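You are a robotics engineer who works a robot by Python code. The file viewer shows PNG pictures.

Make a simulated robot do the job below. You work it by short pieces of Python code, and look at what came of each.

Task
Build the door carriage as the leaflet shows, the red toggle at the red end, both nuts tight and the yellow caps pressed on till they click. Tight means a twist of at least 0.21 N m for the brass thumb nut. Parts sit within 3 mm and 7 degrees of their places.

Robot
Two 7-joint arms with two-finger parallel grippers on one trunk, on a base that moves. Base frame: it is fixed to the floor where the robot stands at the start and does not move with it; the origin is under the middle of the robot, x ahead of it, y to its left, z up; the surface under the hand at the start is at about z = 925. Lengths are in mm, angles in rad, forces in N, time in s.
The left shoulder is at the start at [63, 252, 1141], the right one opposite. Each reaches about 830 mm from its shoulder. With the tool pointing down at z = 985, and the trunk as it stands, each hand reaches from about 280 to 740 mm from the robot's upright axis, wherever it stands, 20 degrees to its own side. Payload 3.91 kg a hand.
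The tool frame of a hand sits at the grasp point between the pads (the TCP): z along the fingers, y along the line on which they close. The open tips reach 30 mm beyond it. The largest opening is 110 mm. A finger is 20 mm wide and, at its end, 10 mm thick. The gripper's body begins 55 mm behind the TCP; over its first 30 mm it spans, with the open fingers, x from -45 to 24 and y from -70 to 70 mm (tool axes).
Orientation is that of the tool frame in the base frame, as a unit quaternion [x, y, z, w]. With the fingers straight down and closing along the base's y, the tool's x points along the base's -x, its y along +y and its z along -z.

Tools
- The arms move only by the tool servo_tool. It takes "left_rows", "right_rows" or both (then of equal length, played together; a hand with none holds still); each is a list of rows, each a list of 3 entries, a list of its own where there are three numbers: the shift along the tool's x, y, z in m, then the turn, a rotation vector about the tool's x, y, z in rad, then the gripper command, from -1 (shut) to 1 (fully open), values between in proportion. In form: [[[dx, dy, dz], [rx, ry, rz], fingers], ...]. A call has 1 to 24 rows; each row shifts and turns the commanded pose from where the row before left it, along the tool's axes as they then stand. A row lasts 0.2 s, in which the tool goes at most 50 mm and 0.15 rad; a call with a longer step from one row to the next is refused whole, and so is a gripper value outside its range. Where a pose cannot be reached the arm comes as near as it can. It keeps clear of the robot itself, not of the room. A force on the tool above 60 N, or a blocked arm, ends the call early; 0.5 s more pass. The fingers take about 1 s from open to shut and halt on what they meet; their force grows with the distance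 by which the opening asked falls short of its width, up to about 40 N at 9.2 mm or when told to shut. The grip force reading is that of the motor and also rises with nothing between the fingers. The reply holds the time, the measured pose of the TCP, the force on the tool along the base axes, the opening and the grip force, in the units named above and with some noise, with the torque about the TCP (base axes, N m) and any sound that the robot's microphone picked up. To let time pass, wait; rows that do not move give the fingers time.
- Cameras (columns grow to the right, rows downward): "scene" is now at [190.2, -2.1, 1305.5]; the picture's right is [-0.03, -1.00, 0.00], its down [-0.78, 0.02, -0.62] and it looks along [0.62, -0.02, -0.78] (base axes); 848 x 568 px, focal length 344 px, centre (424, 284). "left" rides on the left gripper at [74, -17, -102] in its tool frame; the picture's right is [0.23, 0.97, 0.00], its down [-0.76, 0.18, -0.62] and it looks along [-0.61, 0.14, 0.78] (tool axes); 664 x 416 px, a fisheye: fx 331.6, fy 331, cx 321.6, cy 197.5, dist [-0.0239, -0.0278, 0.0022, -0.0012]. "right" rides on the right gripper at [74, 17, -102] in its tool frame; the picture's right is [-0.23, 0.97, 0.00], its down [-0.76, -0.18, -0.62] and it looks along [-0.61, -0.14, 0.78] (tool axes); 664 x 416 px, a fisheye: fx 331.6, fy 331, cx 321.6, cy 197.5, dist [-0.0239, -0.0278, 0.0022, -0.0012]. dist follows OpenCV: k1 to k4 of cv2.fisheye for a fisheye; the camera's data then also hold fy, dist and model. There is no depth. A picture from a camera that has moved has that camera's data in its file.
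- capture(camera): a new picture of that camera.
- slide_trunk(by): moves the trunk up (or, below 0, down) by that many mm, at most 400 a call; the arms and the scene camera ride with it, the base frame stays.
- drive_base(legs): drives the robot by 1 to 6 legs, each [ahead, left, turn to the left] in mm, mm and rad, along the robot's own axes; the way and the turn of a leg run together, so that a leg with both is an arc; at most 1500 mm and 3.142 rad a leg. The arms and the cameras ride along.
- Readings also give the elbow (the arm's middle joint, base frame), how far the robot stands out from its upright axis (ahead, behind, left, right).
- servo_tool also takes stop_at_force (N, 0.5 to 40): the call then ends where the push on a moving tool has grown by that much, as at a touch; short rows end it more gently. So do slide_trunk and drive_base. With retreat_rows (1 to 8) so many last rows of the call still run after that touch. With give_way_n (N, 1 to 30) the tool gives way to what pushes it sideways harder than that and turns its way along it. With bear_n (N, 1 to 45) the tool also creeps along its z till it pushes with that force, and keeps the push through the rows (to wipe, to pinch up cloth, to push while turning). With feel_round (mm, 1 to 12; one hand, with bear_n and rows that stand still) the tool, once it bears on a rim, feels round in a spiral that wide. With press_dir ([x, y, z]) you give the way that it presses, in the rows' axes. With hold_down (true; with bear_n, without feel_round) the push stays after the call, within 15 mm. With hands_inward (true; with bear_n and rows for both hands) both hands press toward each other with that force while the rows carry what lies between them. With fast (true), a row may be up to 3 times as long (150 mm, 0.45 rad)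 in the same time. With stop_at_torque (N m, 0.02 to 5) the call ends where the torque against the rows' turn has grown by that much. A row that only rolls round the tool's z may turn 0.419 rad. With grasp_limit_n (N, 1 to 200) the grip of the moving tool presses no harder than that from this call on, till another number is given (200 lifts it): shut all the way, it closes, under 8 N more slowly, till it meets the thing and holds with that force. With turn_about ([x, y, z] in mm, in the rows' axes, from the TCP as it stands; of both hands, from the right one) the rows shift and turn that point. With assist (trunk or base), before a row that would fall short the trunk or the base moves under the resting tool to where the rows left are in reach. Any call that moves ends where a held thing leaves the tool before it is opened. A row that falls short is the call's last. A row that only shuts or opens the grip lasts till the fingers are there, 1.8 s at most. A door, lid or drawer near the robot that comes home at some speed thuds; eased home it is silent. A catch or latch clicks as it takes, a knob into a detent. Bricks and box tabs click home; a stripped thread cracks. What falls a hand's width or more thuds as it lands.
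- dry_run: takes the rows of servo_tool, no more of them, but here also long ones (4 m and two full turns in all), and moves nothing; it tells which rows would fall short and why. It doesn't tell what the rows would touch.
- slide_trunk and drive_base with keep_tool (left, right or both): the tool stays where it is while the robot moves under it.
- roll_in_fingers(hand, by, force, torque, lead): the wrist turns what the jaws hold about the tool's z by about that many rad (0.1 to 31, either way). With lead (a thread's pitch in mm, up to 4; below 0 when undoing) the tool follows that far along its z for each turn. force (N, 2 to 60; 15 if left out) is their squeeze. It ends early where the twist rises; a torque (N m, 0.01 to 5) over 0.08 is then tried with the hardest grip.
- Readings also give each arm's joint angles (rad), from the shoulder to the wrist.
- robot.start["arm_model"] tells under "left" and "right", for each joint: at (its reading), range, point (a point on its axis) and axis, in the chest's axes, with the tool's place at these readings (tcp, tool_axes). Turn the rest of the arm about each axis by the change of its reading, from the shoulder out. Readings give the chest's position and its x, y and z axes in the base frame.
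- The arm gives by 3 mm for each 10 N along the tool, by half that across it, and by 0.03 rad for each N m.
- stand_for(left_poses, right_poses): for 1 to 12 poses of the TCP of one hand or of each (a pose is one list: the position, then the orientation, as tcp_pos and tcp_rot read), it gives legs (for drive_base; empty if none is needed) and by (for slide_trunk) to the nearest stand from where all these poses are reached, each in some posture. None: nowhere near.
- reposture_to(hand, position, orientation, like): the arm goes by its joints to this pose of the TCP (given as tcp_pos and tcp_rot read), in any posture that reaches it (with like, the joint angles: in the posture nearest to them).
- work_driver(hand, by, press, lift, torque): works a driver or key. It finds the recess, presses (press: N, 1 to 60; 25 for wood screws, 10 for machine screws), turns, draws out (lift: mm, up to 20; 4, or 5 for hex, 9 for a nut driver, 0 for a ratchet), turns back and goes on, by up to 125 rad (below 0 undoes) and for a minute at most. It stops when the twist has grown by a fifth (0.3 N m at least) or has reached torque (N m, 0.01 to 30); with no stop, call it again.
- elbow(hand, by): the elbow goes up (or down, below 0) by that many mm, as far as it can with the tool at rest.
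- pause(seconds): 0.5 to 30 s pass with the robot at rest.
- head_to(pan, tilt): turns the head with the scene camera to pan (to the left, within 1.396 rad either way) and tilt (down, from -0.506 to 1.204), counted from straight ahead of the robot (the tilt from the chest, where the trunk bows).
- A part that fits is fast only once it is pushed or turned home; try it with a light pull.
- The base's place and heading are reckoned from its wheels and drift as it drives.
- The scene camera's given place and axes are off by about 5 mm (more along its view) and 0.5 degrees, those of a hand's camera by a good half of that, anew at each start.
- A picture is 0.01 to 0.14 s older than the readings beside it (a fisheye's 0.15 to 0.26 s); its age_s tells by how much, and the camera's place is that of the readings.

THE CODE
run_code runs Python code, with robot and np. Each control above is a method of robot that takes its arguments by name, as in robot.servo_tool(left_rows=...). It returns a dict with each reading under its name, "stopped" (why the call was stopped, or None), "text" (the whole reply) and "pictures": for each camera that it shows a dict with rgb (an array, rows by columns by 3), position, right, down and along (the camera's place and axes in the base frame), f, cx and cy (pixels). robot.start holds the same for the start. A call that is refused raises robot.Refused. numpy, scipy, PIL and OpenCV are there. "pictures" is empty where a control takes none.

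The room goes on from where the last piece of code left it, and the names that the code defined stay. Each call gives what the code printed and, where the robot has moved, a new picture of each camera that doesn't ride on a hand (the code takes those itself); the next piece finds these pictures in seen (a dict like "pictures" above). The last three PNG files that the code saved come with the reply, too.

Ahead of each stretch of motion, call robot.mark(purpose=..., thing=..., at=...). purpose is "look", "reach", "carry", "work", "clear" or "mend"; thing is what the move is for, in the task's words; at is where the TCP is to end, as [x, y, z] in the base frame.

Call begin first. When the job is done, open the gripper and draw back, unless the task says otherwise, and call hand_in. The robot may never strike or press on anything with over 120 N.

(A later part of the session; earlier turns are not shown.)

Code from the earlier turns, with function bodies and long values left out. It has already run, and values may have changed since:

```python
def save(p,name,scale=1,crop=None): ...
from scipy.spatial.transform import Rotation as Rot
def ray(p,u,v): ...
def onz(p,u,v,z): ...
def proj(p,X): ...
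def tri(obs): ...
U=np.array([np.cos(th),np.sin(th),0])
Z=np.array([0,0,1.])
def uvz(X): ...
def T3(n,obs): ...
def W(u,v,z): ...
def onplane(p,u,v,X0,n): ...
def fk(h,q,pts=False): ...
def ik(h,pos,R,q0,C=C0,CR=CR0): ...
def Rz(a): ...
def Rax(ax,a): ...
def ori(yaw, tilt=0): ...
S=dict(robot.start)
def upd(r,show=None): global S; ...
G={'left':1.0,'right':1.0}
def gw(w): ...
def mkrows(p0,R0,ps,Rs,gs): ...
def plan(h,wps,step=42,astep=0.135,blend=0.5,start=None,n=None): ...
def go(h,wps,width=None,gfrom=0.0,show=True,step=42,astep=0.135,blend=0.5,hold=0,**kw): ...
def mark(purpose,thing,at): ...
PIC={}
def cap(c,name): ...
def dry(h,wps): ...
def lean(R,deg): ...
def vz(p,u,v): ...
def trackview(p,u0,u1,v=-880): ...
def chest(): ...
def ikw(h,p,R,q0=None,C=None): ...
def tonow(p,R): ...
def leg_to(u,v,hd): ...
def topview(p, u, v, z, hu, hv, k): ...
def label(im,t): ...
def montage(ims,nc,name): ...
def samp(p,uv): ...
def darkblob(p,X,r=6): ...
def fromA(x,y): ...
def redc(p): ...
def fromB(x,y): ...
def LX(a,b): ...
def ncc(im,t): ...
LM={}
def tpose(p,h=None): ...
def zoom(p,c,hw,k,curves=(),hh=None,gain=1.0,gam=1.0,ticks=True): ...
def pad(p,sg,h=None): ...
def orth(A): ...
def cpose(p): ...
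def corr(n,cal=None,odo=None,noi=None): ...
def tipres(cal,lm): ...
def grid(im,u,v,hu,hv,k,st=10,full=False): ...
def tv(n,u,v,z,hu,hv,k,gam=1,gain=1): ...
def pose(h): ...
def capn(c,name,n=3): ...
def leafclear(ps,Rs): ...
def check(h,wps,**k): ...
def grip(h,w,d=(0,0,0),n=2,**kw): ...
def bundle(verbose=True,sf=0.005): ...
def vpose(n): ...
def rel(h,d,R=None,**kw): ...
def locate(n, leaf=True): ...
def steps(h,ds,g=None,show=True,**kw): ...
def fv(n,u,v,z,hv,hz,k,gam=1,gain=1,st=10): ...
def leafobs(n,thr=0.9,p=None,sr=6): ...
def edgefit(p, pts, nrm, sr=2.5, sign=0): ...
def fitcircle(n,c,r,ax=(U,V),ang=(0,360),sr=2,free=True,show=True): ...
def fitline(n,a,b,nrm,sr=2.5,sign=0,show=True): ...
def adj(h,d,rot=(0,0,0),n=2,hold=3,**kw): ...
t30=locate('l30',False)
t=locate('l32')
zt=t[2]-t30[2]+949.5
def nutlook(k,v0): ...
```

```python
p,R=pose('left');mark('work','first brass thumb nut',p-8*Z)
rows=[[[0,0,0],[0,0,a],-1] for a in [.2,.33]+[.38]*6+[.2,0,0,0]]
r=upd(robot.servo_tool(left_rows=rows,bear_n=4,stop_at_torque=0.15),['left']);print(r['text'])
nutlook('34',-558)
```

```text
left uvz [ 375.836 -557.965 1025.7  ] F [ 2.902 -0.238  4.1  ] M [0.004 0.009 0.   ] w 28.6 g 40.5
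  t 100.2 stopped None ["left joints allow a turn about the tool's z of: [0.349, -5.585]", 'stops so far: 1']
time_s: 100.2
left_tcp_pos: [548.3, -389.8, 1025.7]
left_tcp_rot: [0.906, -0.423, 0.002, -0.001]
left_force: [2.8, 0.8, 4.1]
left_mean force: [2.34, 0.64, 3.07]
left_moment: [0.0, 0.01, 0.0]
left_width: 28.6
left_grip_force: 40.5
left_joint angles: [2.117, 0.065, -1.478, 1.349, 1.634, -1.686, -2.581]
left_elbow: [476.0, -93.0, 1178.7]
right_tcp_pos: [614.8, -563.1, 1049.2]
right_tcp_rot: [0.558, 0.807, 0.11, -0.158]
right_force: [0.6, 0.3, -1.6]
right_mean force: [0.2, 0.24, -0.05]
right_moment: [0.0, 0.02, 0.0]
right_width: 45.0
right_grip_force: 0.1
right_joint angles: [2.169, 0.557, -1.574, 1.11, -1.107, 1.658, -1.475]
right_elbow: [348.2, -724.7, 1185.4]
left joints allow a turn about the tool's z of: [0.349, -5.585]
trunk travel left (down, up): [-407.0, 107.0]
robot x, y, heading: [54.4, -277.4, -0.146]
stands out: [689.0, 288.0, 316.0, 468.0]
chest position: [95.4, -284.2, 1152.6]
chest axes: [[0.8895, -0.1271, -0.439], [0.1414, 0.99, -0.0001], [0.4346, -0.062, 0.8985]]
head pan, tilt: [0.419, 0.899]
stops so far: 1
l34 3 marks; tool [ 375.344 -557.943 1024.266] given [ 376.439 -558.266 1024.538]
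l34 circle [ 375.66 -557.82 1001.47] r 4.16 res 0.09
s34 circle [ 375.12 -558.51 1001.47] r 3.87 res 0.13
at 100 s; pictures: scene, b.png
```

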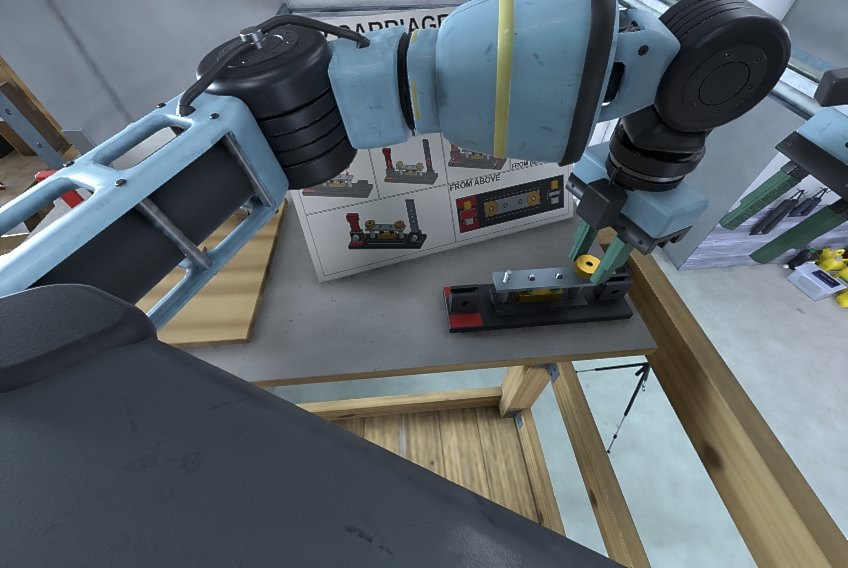

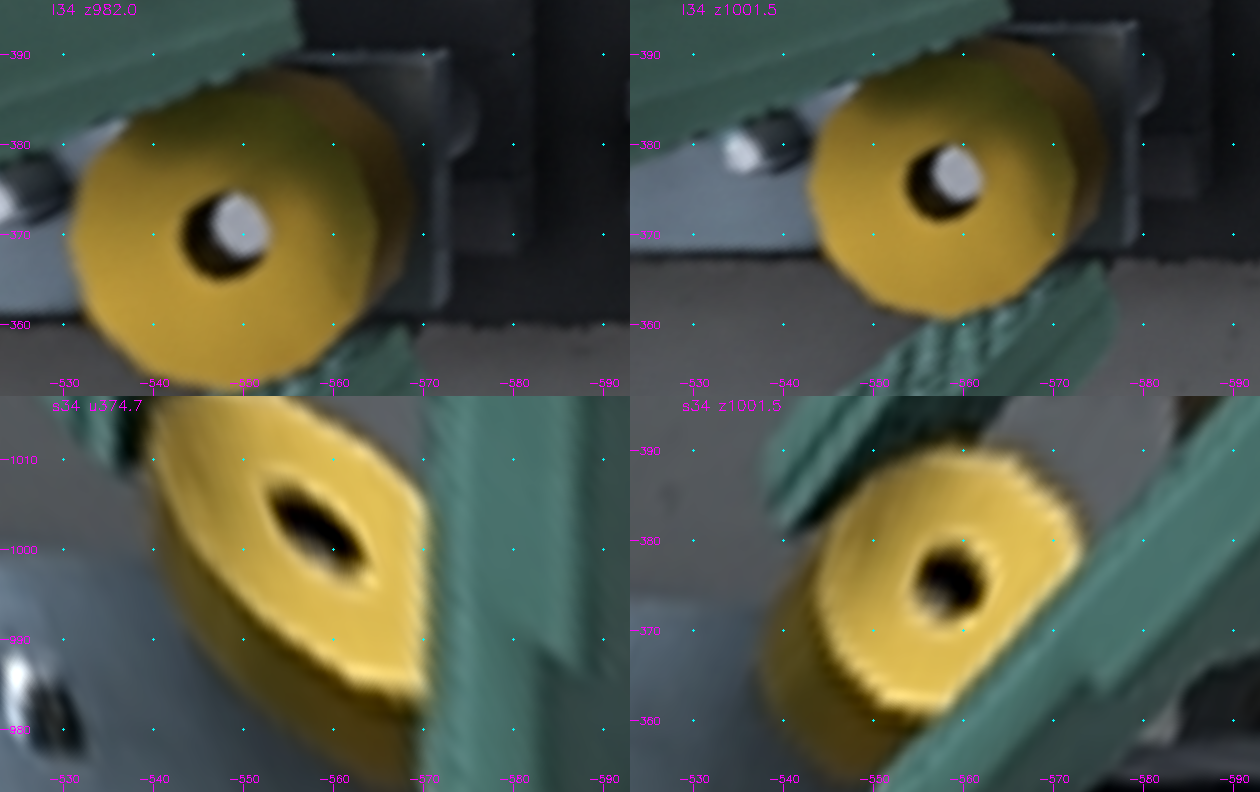

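```python
r=upd(robot.roll_in_fingers(hand='left',by=12.5,force=15,torque=0.08,lead=1.6),['left']);print(r['text'])
G['left']=gw(S['left_width'])
def nutlook(k,v0):
    l_=capn('left','l'+k);s_=capn('scene','s'+k);t=locate('l'+k)
    zt=t[2]-22.8
    c,r_=fitcircle('l'+k,(t[0],t[1],zt),14.7,sr=2.5);c,r_=fitcircle('l'+k,uvz(c),4.15,sr=1)
    o,d=ray(corr('l'+k),*proj(corr('l'+k),c)[0]);s_=(W(374.5-(v0+510.3)*.0037,v0,0)-o)[:2]@d[:2]/(d[:2]@d[:2]);print('nut top on the stud axis',uvz(o+s_*d))
    montage([tv('l'+k,374,v0,982,22,35,9),tv('l'+k,374,v0,zt,22,35,9),fv('s'+k,374.7,v0,995,35,22,9),tv('s'+k,374,-510,935.5,70,126,2.5)],2,'b.png')
nutlook('35',-558.2)
```

```text
left uvz [ 374.899 -558.467 1023.6  ] F [ 0.281 -0.106  0.8  ] M [0.001 0.032 0.01 ] w 45.0 g 0.0
  t 133.1 stopped None ['stops so far: 1', 'fingers rolled: 12.497', 'strokes: 5']
time_s: 133.1
left_tcp_pos: [547.6, -390.6, 1023.6]
left_tcp_rot: [0.917, -0.398, 0.002, 0.001]
left_force: [0.3, 0.0, 0.8]
left_mean force: [0.85, 0.1, 0.27]
left_moment: [-0.01, 0.03, 0.01]
left_width: 45.0
left_grip_force: 0.0
left_joint angles: [1.901, 0.014, -1.173, 1.354, 1.346, -1.92, -2.543]
left_elbow: [474.8, -106.8, 1115.6]
right_tcp_pos: [614.9, -563.1, 1049.4]
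right_tcp_rot: [0.558, 0.807, 0.11, -0.158]
right_force: [0.5, -1.1, -0.3]
right_mean force: [0.14, -0.04, -0.21]
right_moment: [-0.01, 0.01, -0.03]
right_width: 45.0
right_grip_force: 0.0
right_joint angles: [2.169, 0.557, -1.574, 1.11, -1.107, 1.658, -1.475]
right_elbow: [348.2, -724.7, 1185.4]
trunk travel left (down, up): [-408.0, 107.0]
robot x, y, heading: [54.4, -277.4, -0.146]
stands out: [689.0, 288.0, 317.0, 469.0]
chest position: [96.8, -283.7, 1153.5]
chest axes: [[0.8891, -0.127, -0.4397], [0.1414, 0.99, 0.0], [0.4353, -0.0622, 0.8981]]
head pan, tilt: [0.419, 0.899]
stops so far: 1
fingers rolled: 12.497
strokes: 5
l35 2 marks; tool [ 374.626 -558.623 1022.545] given [ 374.394 -557.632 1023.021]
l35 circle [ 374.98 -558.67  999.75] r 14.60 res 0.10
l35 circle [ 374.75 -558.37  999.75] r 3.85 res 0.08
nut top on the stud axis [ 374.645 -558.222  999.442]
at 133 s; pictures: scene, b.png
```

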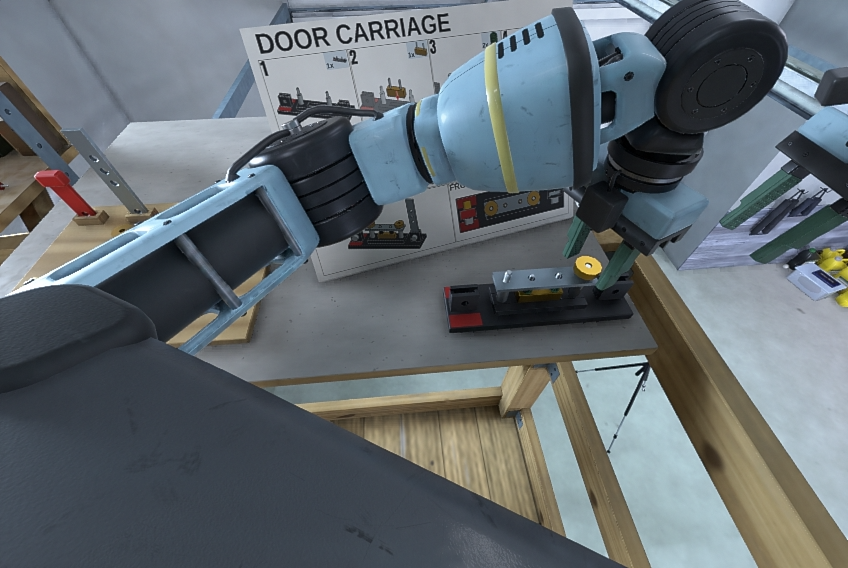

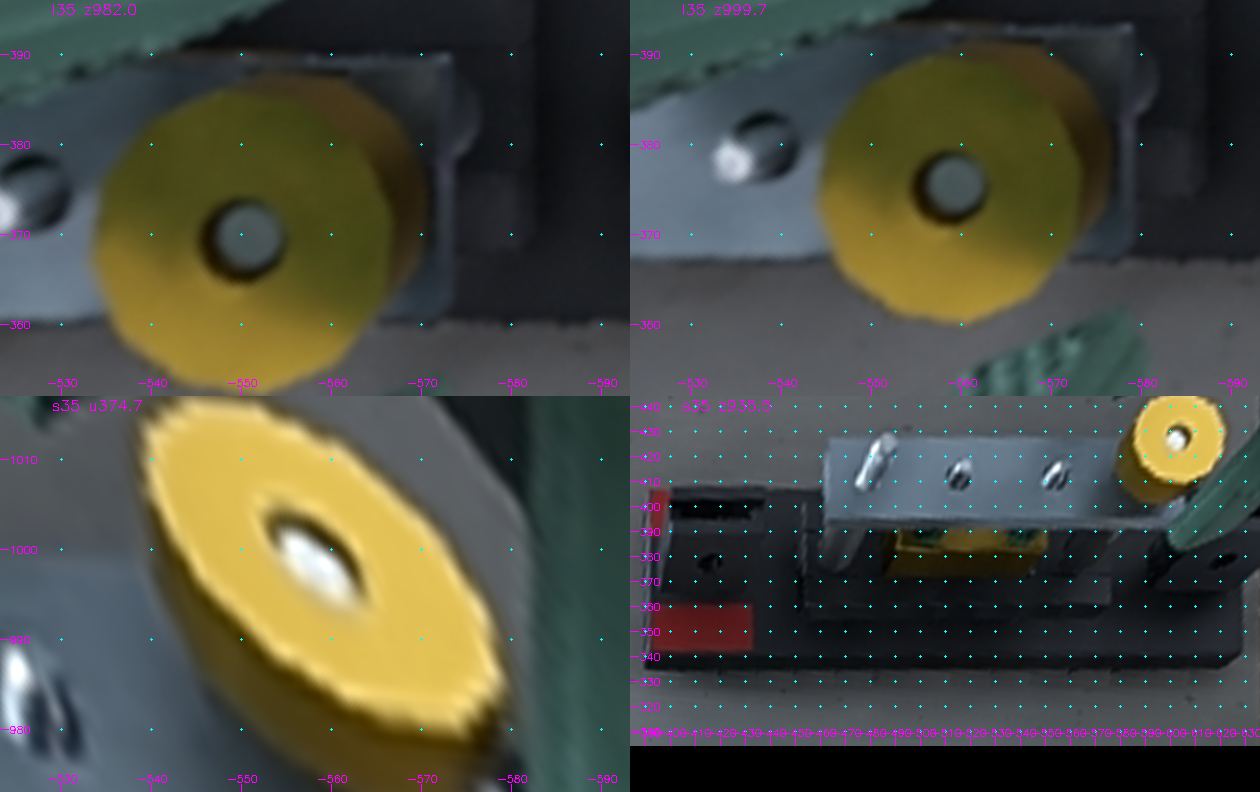

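```python
r=upd(robot.roll_in_fingers(hand='left',by=31,force=15,torque=0.08,lead=1.05),['left'])
G['left']=gw(S['left_width']);print(S['left_joint angles'])
nutlook('36',-558.2)
```

```text
left uvz [ 376.481 -556.818 1021.9  ] F [-0.117  0.258  0.4  ] M [0.016 0.015 0.02 ] w 45.5 g 0.1
  t 172.0 stopped the twist at the wrist rose to the torque asked for ['stops so far: 1', 'fingers rolled: 9.687', 'strokes: 6', 'stopped: the twist at the wrist rose to the torque asked for']
[1.822, -0.023, -1.068, 1.356, 1.229, -2.005, 0.084]
l36 3 marks; tool [ 374.852 -558.04  1020.966] given [ 375.724 -557.929 1021.202]
l36 circle [ 374.74 -557.87  998.17] r 14.65 res 0.11
l36 circle [ 374.78 -557.83  998.17] r 3.04 res 0.01
nut top on the stud axis [ 374.824 -558.182  997.567]
at 172 s; pictures: scene, b.png
```

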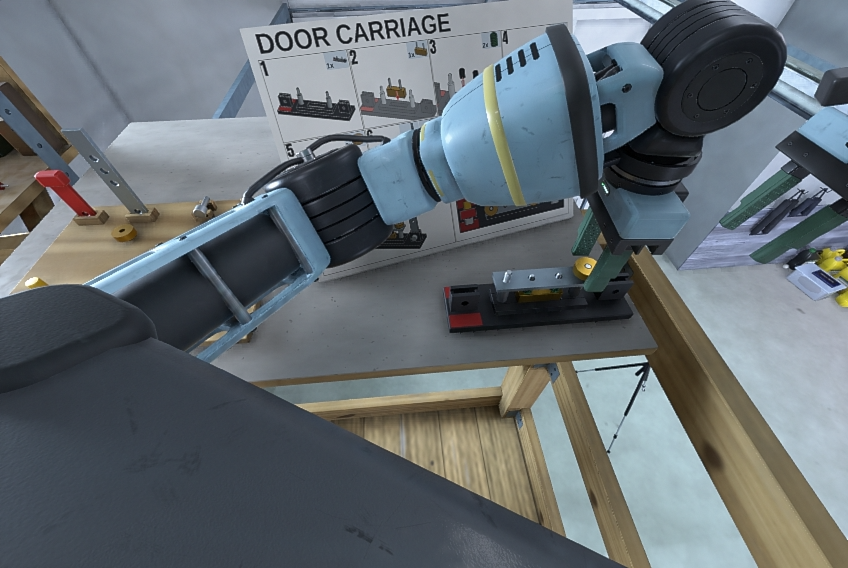

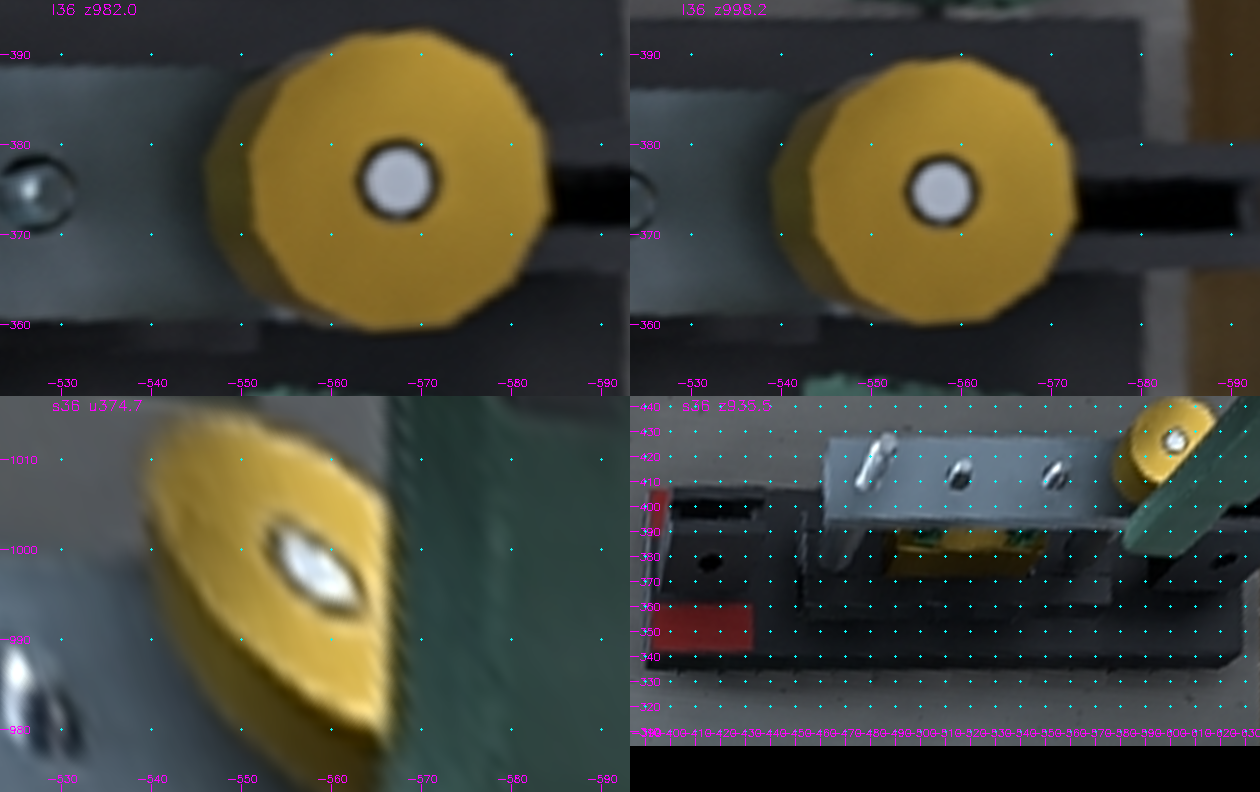

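```python
def basepos(n):
    A,B=fitline(n,(334.2,-392,935.5),(335,-615,935.5),(1,0,0),sr=5,sign=-1,show=False);C,D=fitline(n,(345,-432.6,935.5),(357,-432.6,935.5),(0,1,0),sr=4,show=False)
    print('base front edge u %.2f %.2f red edge v %.2f'%(A[0],B[0],(C[1]+D[1])/2))
basepos('s29');basepos('s34');basepos('s36')
rows=[[[0,0,0],[0,0,0],-1]]*2
upd(robot.servo_tool(left_rows=rows,grasp_limit_n=200),['left']);G['left']=-1
r=upd(robot.servo_tool(left_rows=[[[0,0,0],[0,0,.025],-1]]*9+[[[0,0,0],[0,0,0],-1]]*2,stop_at_torque=0.3),['left']);print(S['left_joint angles'])
s37=capn('scene','s37');basepos('s37')
```

```text
base front edge u 334.25 335.24 red edge v -432.84
base front edge u 334.20 334.88 red edge v -432.79
base front edge u 334.05 334.92 red edge v -432.93
left uvz [ 376.481 -556.818 1022.   ] F [-0.689  1.007  0.2  ] M [ 0.028 -0.011  0.02 ] w 27.8 g 40.3
  t 172.8 stopped None ["left joints allow a turn about the tool's z of: [3.142, -2.793]", 'stops so far: 1']
left uvz [ 376.481 -556.818 1021.9  ] F [0.129 0.058 0.1  ] M [-0.011  0.282 -0.04 ] w 27.8 g 39.7
  t 176.9 stopped stopped in row 9 (left hand): the torque grew by the amount asked; the commanded pose is now the measured one ["left joints allow a turn about the tool's z of: [2.967, -2.967]", 'stops so far: 1', 'stopped in row 9 (left hand): the torque grew by the amount asked; the commanded pose is now the measured one']
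[1.976, 0.042, -1.286, 1.358, 1.452, -1.833, -0.052]
base front edge u 334.29 334.89 red edge v -432.88
at 177 s; pictures: scene
```

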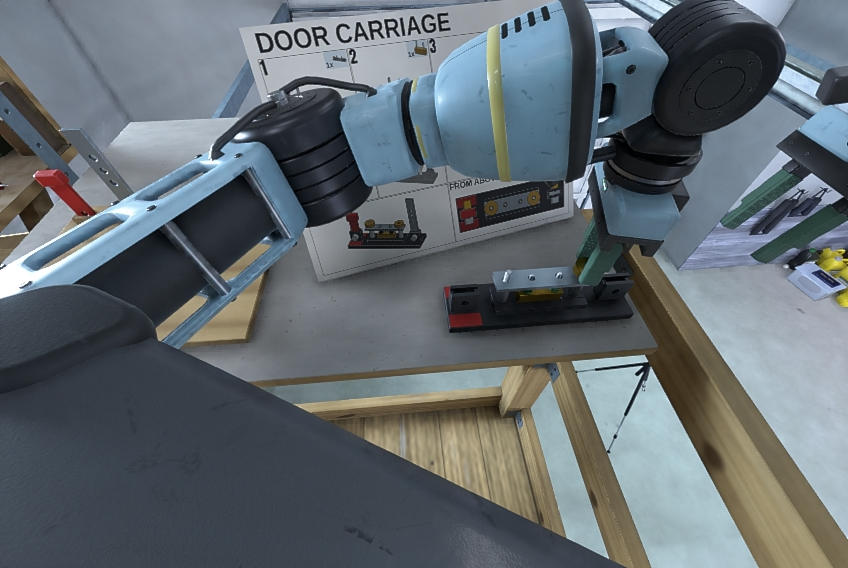

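```python
for i in range(5):
    r=upd(robot.servo_tool(left_rows=[[[0,0,0],[0,0,.012],-1]]+[[[0,0,0],[0,0,0],-1]]*2));m=uvz(S['left_moment']);print(m,uvz(S['left_force']),S['left_width'],S['left_joint angles'][6],[x for x in r['text'].split('\n') if 'sound' in x or 'heard' in x])
    if m[2]>0.29: break
s38=capn('scene','s38');basepos('s38');l38=capn('left','l38')
montage([zoom(PIC[n],(316,150),50,6) for n in('l36','l38')],2,'a.png')
```

```text
[0.116 0.053 0.23 ] [0.363 0.397 0.7  ] 27.8 -0.051 []
[-0.012 -0.06   0.26 ] [-0.597  0.118  0.7  ] 27.8 -0.061 []
[0.027 0.043 0.31 ] [-0.446 -0.901 -0.8  ] 27.8 -0.072 []
base front edge u 334.19 334.97 red edge v -432.85
at 179 s; pictures: scene, a.png
```

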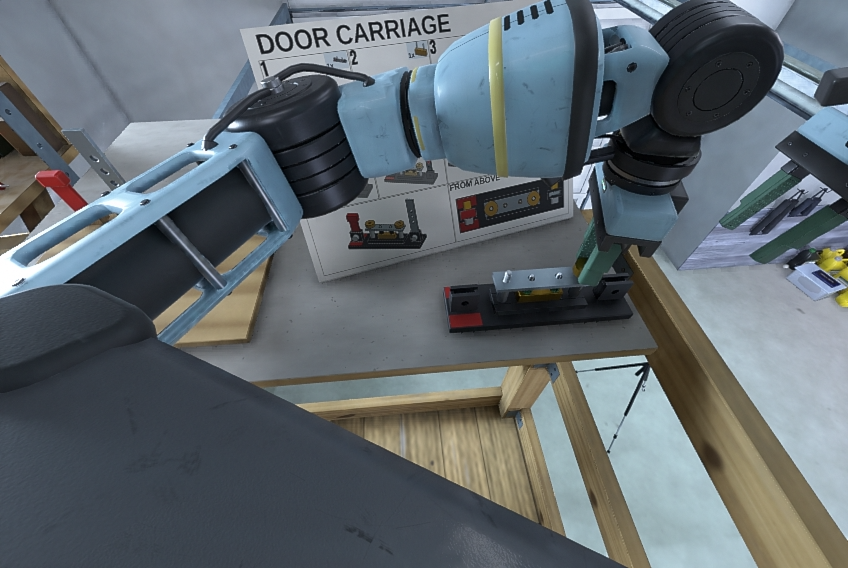

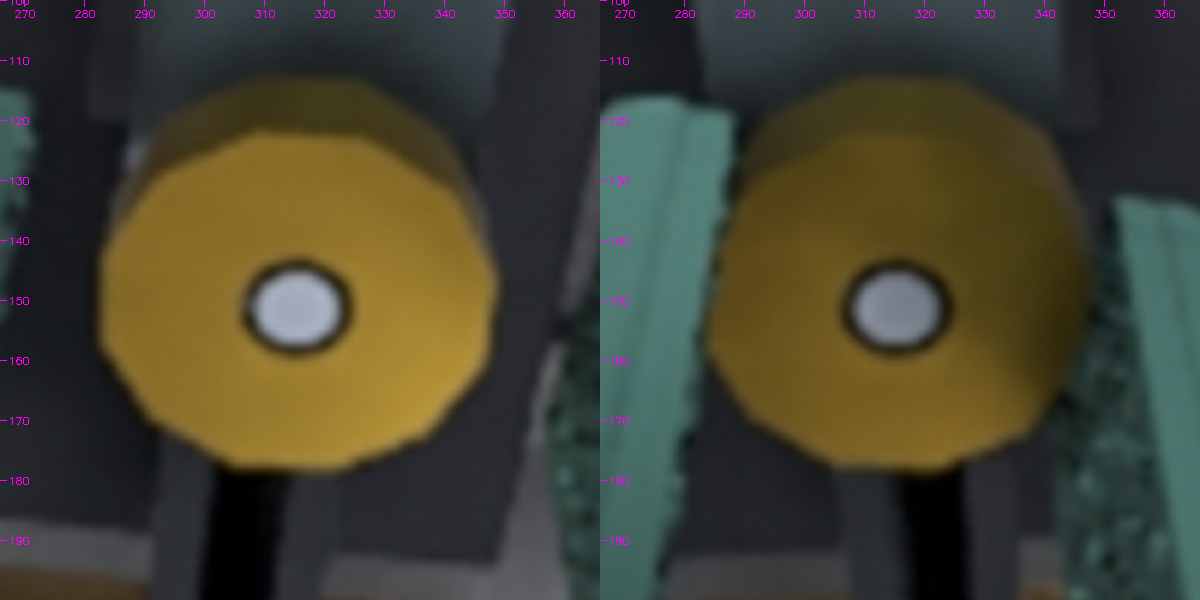

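```python
mark('clear','first brass thumb nut',pose('left')[0])
grip('left',44,n=2)
RA=ori(15,15);tp=W(547.6,83.7,949.5)-23*RA[:,2]
p,R=pose('left')
wp=[(p+36*Z,None),(W(385,-320,1050),ori(-70,4)),(W(425,-130,1040),ori(-35,8)),(W(490,50,1025),ori(8,15)),(tp+32*Z-5*U,RA),(tp+3*Z,RA)]
if check('left',wp):
    mark('reach','second brass thumb nut',tp)
    go('left',wp,hold=2)
    upd(robot.pause(seconds=0.5))
    l39=capn('left','l39');s39=capn('scene','s39');t=locate('l39',False);save(l39,'l.png',2)
    c,r_=fitcircle('l39',uvz(onz(corr('l39'),*darkblob(corr('l39'),LM['nA'],8),949.5)),4.2);fitcircle('l39',uvz(c),14.66)
    p,R=pose('left');print('in tool',R.T@(c-p))
    montage([tv('l39',547.6,83.7,949.5,28,28,10),tv('s39',374,-511,982,35,70,6)],2,'a.png')
```

```text
left uvz [ 376.481 -556.818 1021.9  ] F [ 0.678 -0.469  0.4  ] M [0.013 0.006 0.   ] w 43.8 g 0.1
  t 179.7 stopped None ["left joints allow a turn about the tool's z of: [2.793, -3.142]", 'stops so far: 1']
21 rows; leaflet 41 every row is in reach
left uvz [544.041  83.929 977.   ] F [0.481 0.994 0.3  ] M [ 0.006 -0.013  0.03 ] w 43.8 g 0.0
  t 184.5 stopped None ["left joints allow a turn about the tool's z of: [3.84, -2.094]", 'stops so far: 1']
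  rows 23 err [1.856 0.447 2.775] [ 0.322 -0.281  0.027]
l39 0 marks; tool [543.646  82.394 977.39 ] given [543.646  82.394 977.39 ]
l39 circle [550.3  83.3 949.5] r 4.12 res 0.01
l39 circle [550.39  83.36 949.5 ] r 14.90 res 0.12
in tool [ 0.96  -0.966 28.654]
at 185 s; pictures: scene, l.png, a.png
```

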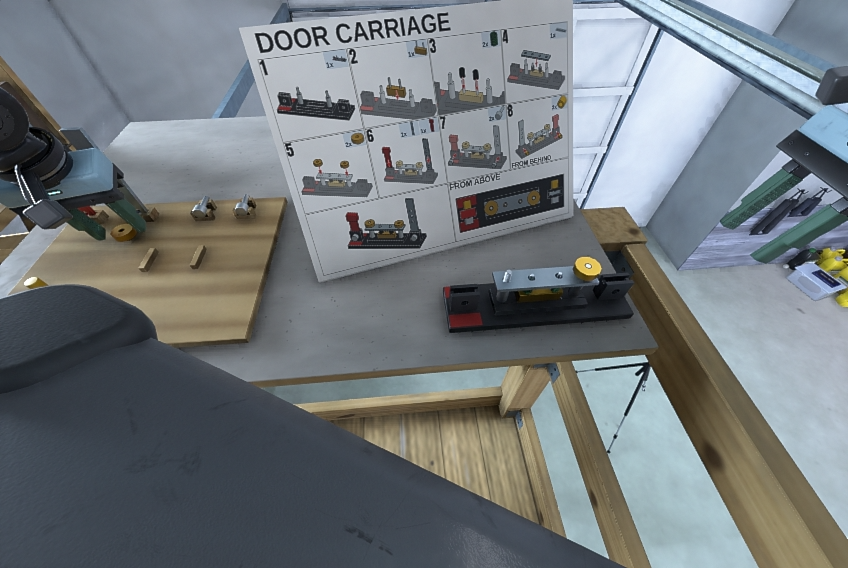

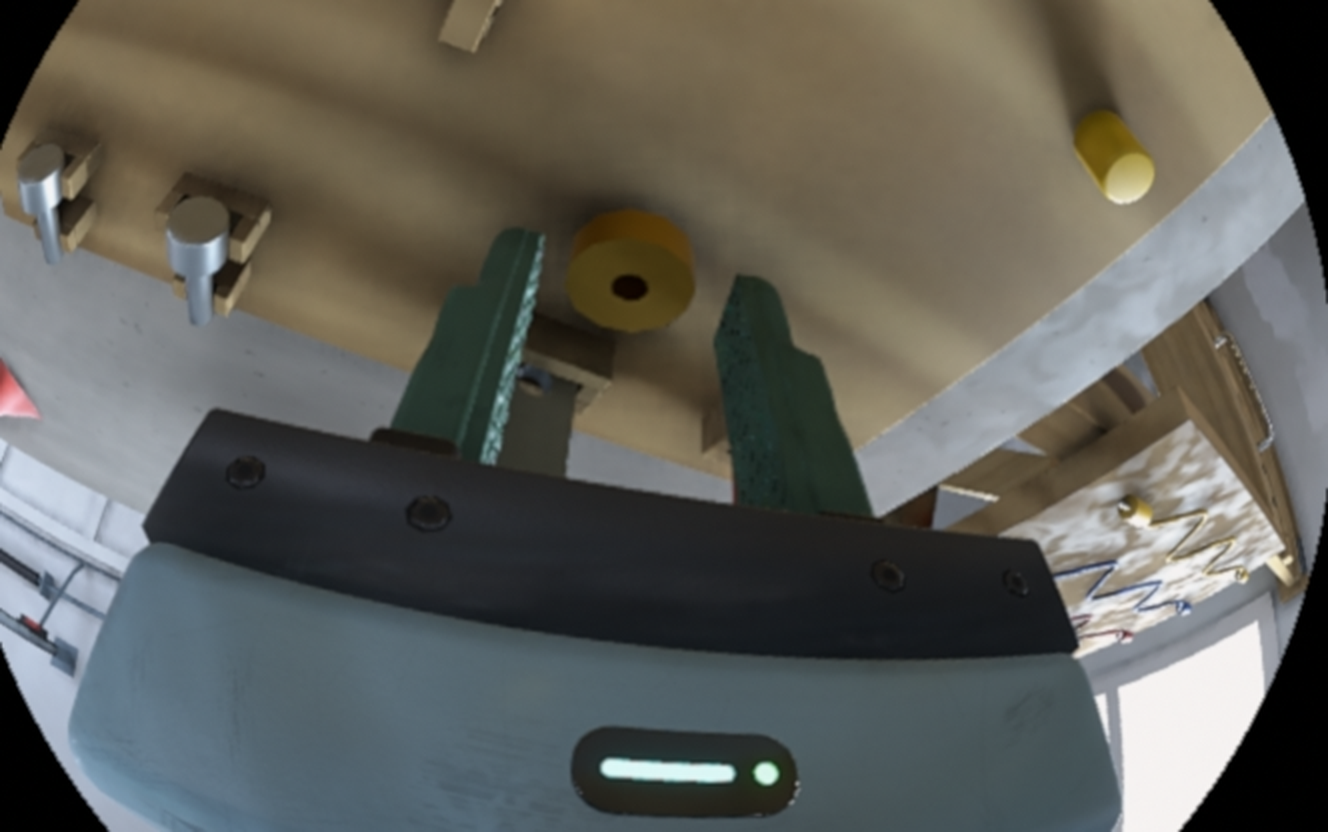

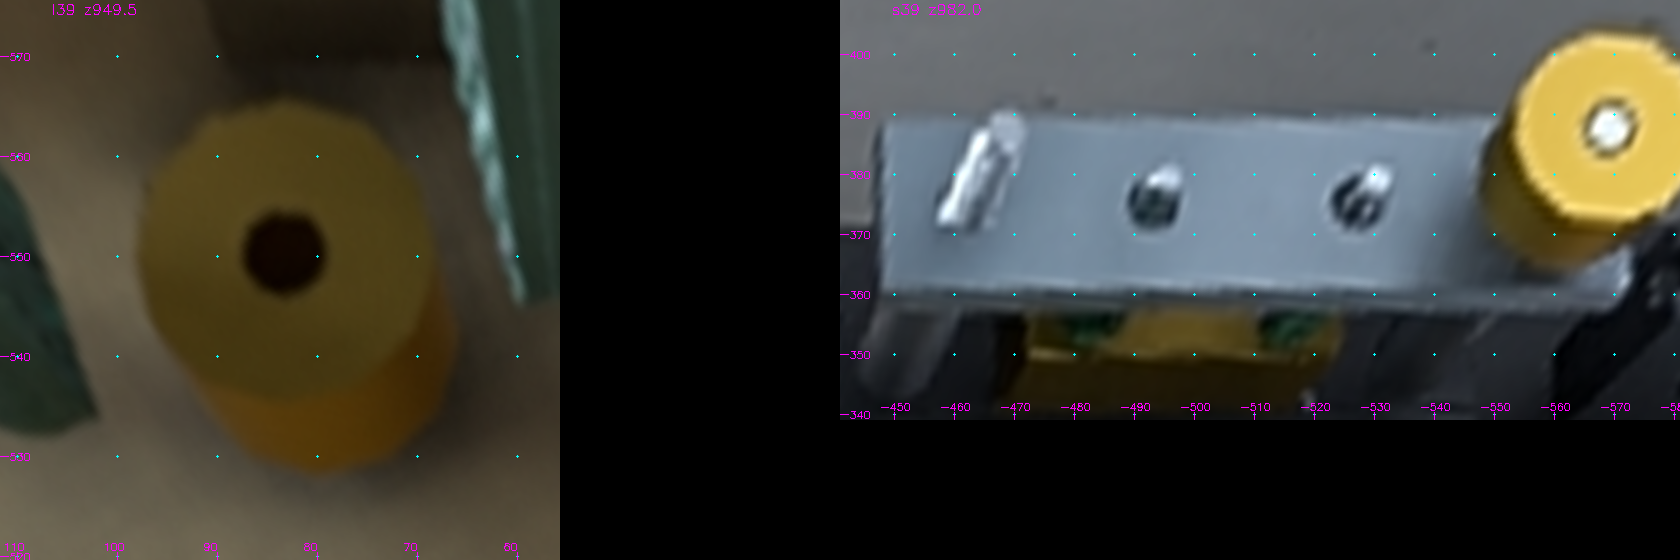

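```python
def nutfit(n,c0):
    p=corr(n);c,r_=fitcircle(n,c0,14.66,sr=2.5,show=False);c,r_=fitcircle(n,uvz(c),r_,show=False);c2,r2=fitcircle(n,uvz(c),4.1,sr=1,show=False)
    o=p['position'];c=o+(c2-o)*14.63/r_;print(n,'nut top',uvz(c),'r',round(r_,2),round(r2,2));return c
grip('left',0,(-1.0,-0.9,-5),n=3)
l40=capn('left','l40');p,R=pose('left')
c=nutfit('l40',uvz(p+R@[0,0,22]));cin=R.T@(c-p);print('in tool',cin)
RB=Rz(np.radians(-100))@R
tp=W(374.3,-462.2,998+14+6)-RB@cin
wp=[(p+35*Z-8*U,None),(W(485,45,1025),Rz(-.12)@R),(W(425,-130,1042),ori(-35,15)),(W(388,-300,1056),ori(-72,15)),(tp+16*Z,RB),(tp,None)]
if 27<S['left_width']<31 and check('left',wp,blend=0.35):
    mark('carry','second brass thumb nut',tp)
    go('left',wp,hold=1,blend=0.35);upd(robot.pause(seconds=0.5))
    l41=capn('left','l41');s41=capn('scene','s41');t=locate('l41');save(l41,'l.png',2)
    tt,R=vpose('l41');c=nutfit('l41',uvz(tt+R@cin));print(uvz(tt+R@cin),np.degrees(uvz(Rot.from_matrix(R@RB.T).as_rotvec())))
    zt=c[2];fitcircle('s41',uvz(c),4.1)
    montage([tv('l41',374,-462,982.3,22,35,9),tv('l41',374,-462,zt,22,35,9),tv('s41',374,-462,982.3,22,35,9),tv('s41',374,-462,zt,22,35,9)],2,'b.png')
```

```text
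left uvz [542.786  81.73  971.2  ] F [-0.024 -0.632 -0.4  ] M [-0.004 -0.009 -0.02 ] w 28.7 g 40.0
  t 186.1 stopped None ["left joints allow a turn about the tool's z of: [3.84, -2.094]", 'stops so far: 1']
l40 nut top [548.252  83.822 950.004] r 14.7 4.03
in tool [-0.295 -0.239 21.562]
19 rows; leaflet 41 every row is in reach
left uvz [ 373.375 -455.211 1042.6  ] F [-0.176 -0.468 -1.1  ] M [ 0.032 -0.001  0.01 ] w 28.7 g 39.9
  t 190.4 stopped None ["left joints allow a turn about the tool's z of: [3.491, -2.443]", 'stops so far: 1']
  rows 20 err [-1.77   0.242  1.491] [-0.237  0.244  0.188]
l41 5 marks; tool [ 372.726 -455.251 1040.806] given [ 372.127 -456.022 1040.057]
l41 nut top [ 373.082 -461.57  1019.95 ] r 14.61 3.96
[ 373.02  -461.339 1020.12 ] [-0.256  0.224  0.24 ]
s41 circle [ 374.78 -462.91 1019.95] r 4.13 res 0.20
at 191 s; pictures: scene, l.png, b.png
```

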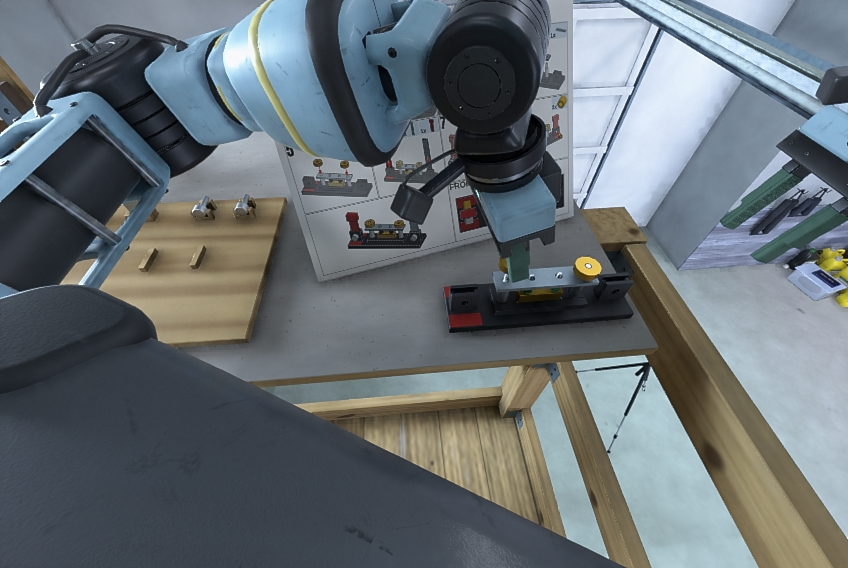

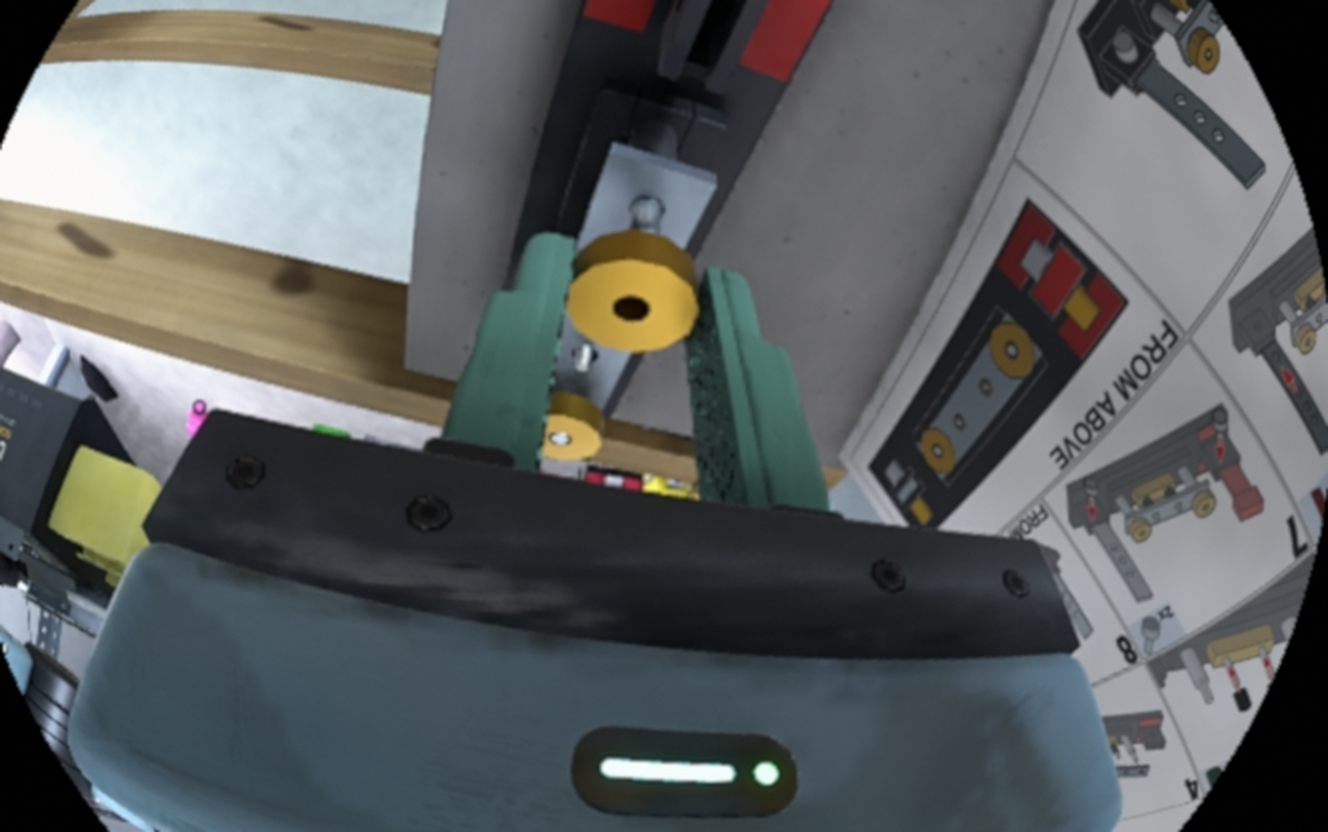

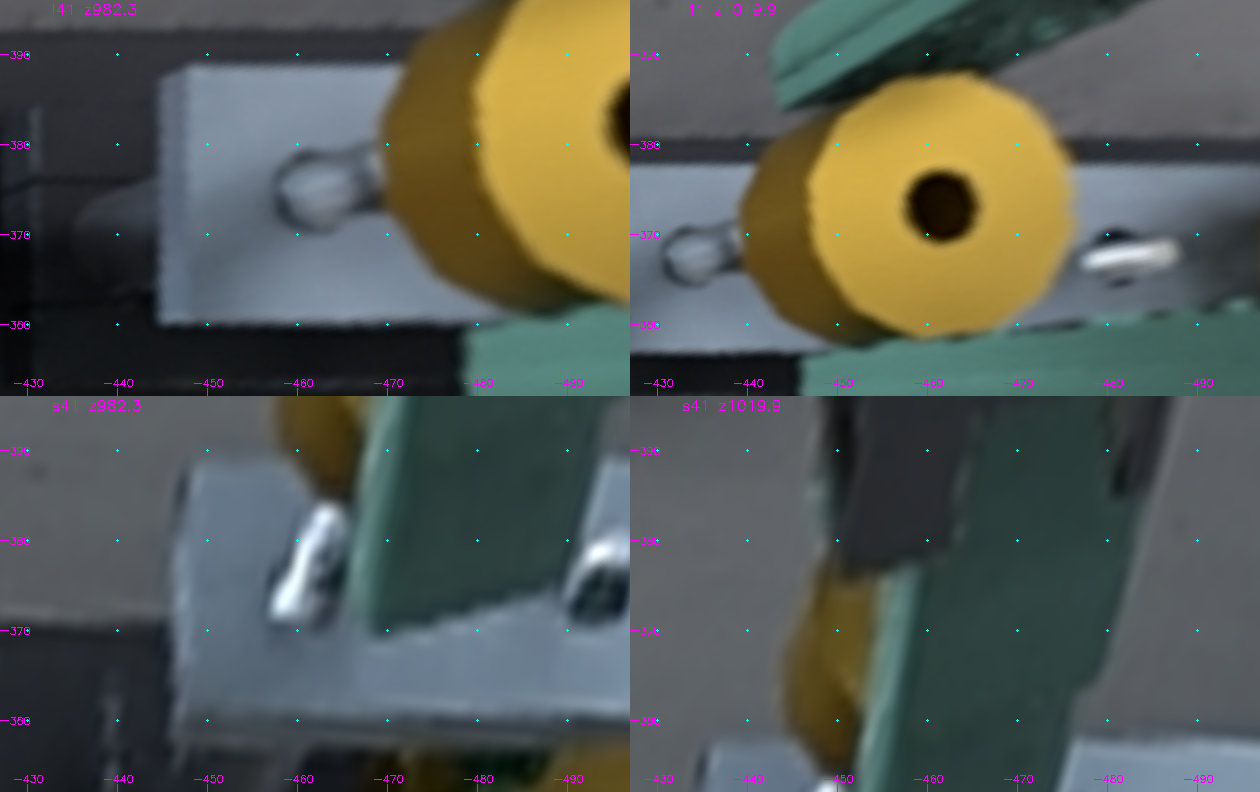

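```python
adj('left',(0.9,-0.7,-5.5),(0.25,-0.2,0),n=1,hold=3)
l42=capn('left','l42');t=locate('l42');tt,R=vpose('l42');c=uvz(nutfit('l42',uvz(tt+R@cin)))
d=np.array([374.4,-462.2])-c[:2];print(d)
if np.abs(d).max()<3:
    steps('left',[(d[0],d[1],-0.7),(0,0,-1)]+[(0,0,-1.5)]*8+[(0,0,-1)]*3,stop_at_force=5)
    upd(robot.pause(seconds=0.5),['left'])
    l43=capn('left','l43');t=locate('l43');tt,R=vpose('l43');c=uvz(nutfit('l43',uvz(tt+R@cin)));save(l43,'l.png',4,(220,0,440,260))
```

```text
left uvz [ 374.404 -456.453 1036.9  ] F [ 1.088 -0.516 -1.5  ] M [ 0.019 -0.007  0.02 ] w 28.7 g 40.7
  t 191.8 stopped None ["left joints allow a turn about the tool's z of: [3.491, -2.443]", 'stops so far: 1']
l42 4 marks; tool [ 373.603 -456.303 1036.562] given [ 373.224 -456.538 1035.785]
l42 nut top [ 373.954 -462.644 1015.66 ] r 14.6 3.96
[0.446 0.444]
left uvz [ 374.792 -454.569 1025.4  ] F [ 0.27   0.433 -0.4  ] M [-0.023 -0.034 -0.04 ] w 28.7 g 40.1
  t 194.8 stopped stopped in row 12 (left hand): the force on the tool changed by as much as was asked; the commanded pose now lies on the row's line, as far along as the tool got ["left joints allow a turn about the tool's z of: [3.491, -2.443]", 'stops so far: 1', "stopped in row 12 (left hand): the force on the tool changed by as much as was asked; the commanded pose now lies on the row's line, as far along as the tool got"]
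  at [ 374.838 -455.762 1022.719] moved [  1.614   0.775 -13.066]
left uvz [ 374.792 -454.569 1025.4  ] F [-1.1  0.2  0.7] M [ 0.025 -0.02   0.   ] w 28.7 g 39.9
  t 195.3 stopped None ['stops so far: 1']
l43 4 marks; tool [ 374.557 -455.567 1023.629] given [ 374.834 -455.762 1022.716]
l43 nut top [ 374.874 -462.091 1002.618] r 14.58 3.94
at 195 s; pictures: scene, l.png
```

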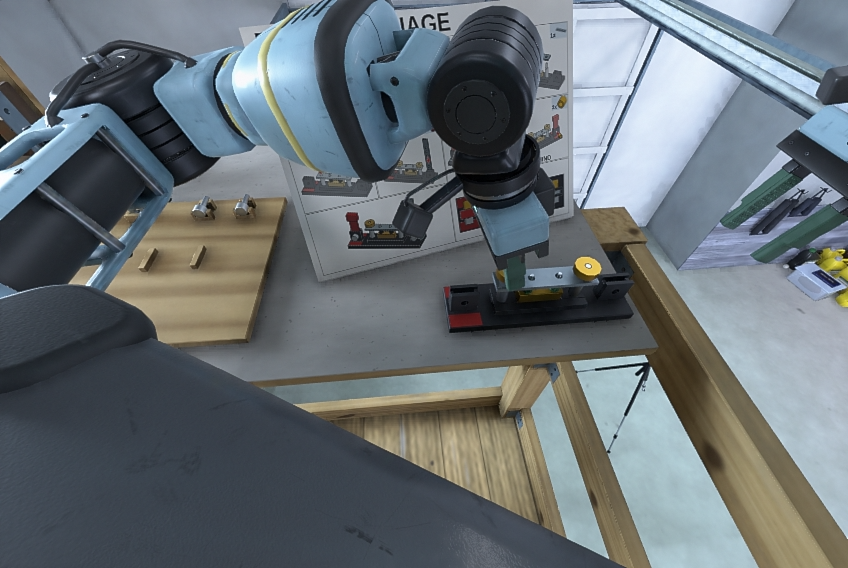

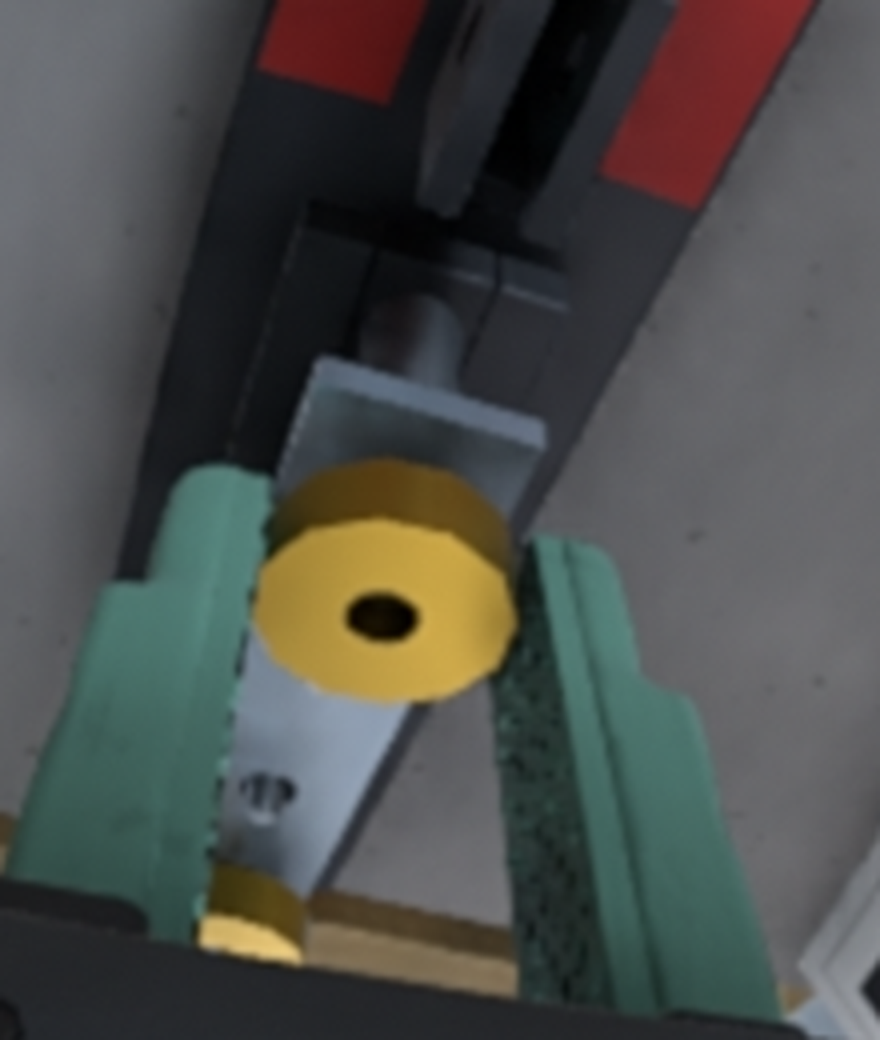

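```python
tt,R=vpose('l43');p,_=pose('left');off=p-tt
yaw0=np.degrees(np.arctan2(*uvz(R[:,1])[[1,0]]))-90;print(yaw0)
tp=W(374.6,-462.1,1024.8)+off
mark('work','second brass thumb nut',tp-4*Z)
grip('left',40,n=1)
go('left',[(tp,ori(yaw0+30))],hold=0)
def spin(a,g,lead=0,**kw):
    n=int(np.ceil(abs(a)/0.39))+1;w=np.ones(n);w[0]=w[-1]=.5;w*=a/w.sum()
    rows=[[[0,0,float(lead*x/2/np.pi/1000)],[0,0,float(x)],g] for x in w]+[[[0,0,0],[0,0,0],g]]*kw.pop('hold',0)
    G['left']=g;return upd(robot.servo_tool(left_rows=rows,**kw),['left'])
spin(-np.pi/2,gw(40),hold=3)
l44=capn('left','l44');t=locate('l44');tt,R=vpose('l44');c=nutfit('l44',(374.5,-462.1,1002));print('nut - tcp',uvz(c-tt),uvz(R[:,2]),S['left_joint angles']);save(l44,'l.png',4,(220,0,440,260))
```

```text
-84.71678852927911
left uvz [ 374.535 -454.686 1025.4  ] F [ 0.094 -0.035  0.   ] M [0.022 0.002 0.   ] w 39.9 g 0.1
  t 195.8 stopped None ["left joints allow a turn about the tool's z of: [3.491, -2.443]", 'stops so far: 1']
left uvz [ 375.403 -462.599 1025.5  ] F [-0.468  0.176  0.3  ] M [-0.009  0.004  0.03 ] w 39.9 g 0.0
  t 197.4 stopped None ["left joints allow a turn about the tool's z of: [3.84, -2.094]", 'stops so far: 1']
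  rows 6 err [-0.924 -0.698 -0.53 ] [-0.248  0.269 -0.429]
left uvz [ 374.677 -462.539 1024.2  ] F [-0.61  -1.053  0.7  ] M [ 0.011  0.028 -0.01 ] w 39.9 g 0.1
  t 199.3 stopped None ["left joints allow a turn about the tool's z of: [5.411, -0.524]", 'stops so far: 1']
l44 3 marks; tool [ 373.804 -463.601 1022.653] given [ 374.542 -463.908 1022.878]
l44 nut top [ 374.252 -462.728 1002.985] r 14.75 4.1
nut - tcp [  0.448   0.873 -19.668] [-0.003  0.    -1.   ] [2.142, 0.353, -1.496, 1.751, 1.698, -1.662, 2.524]
at 199 s; pictures: scene, l.png
```

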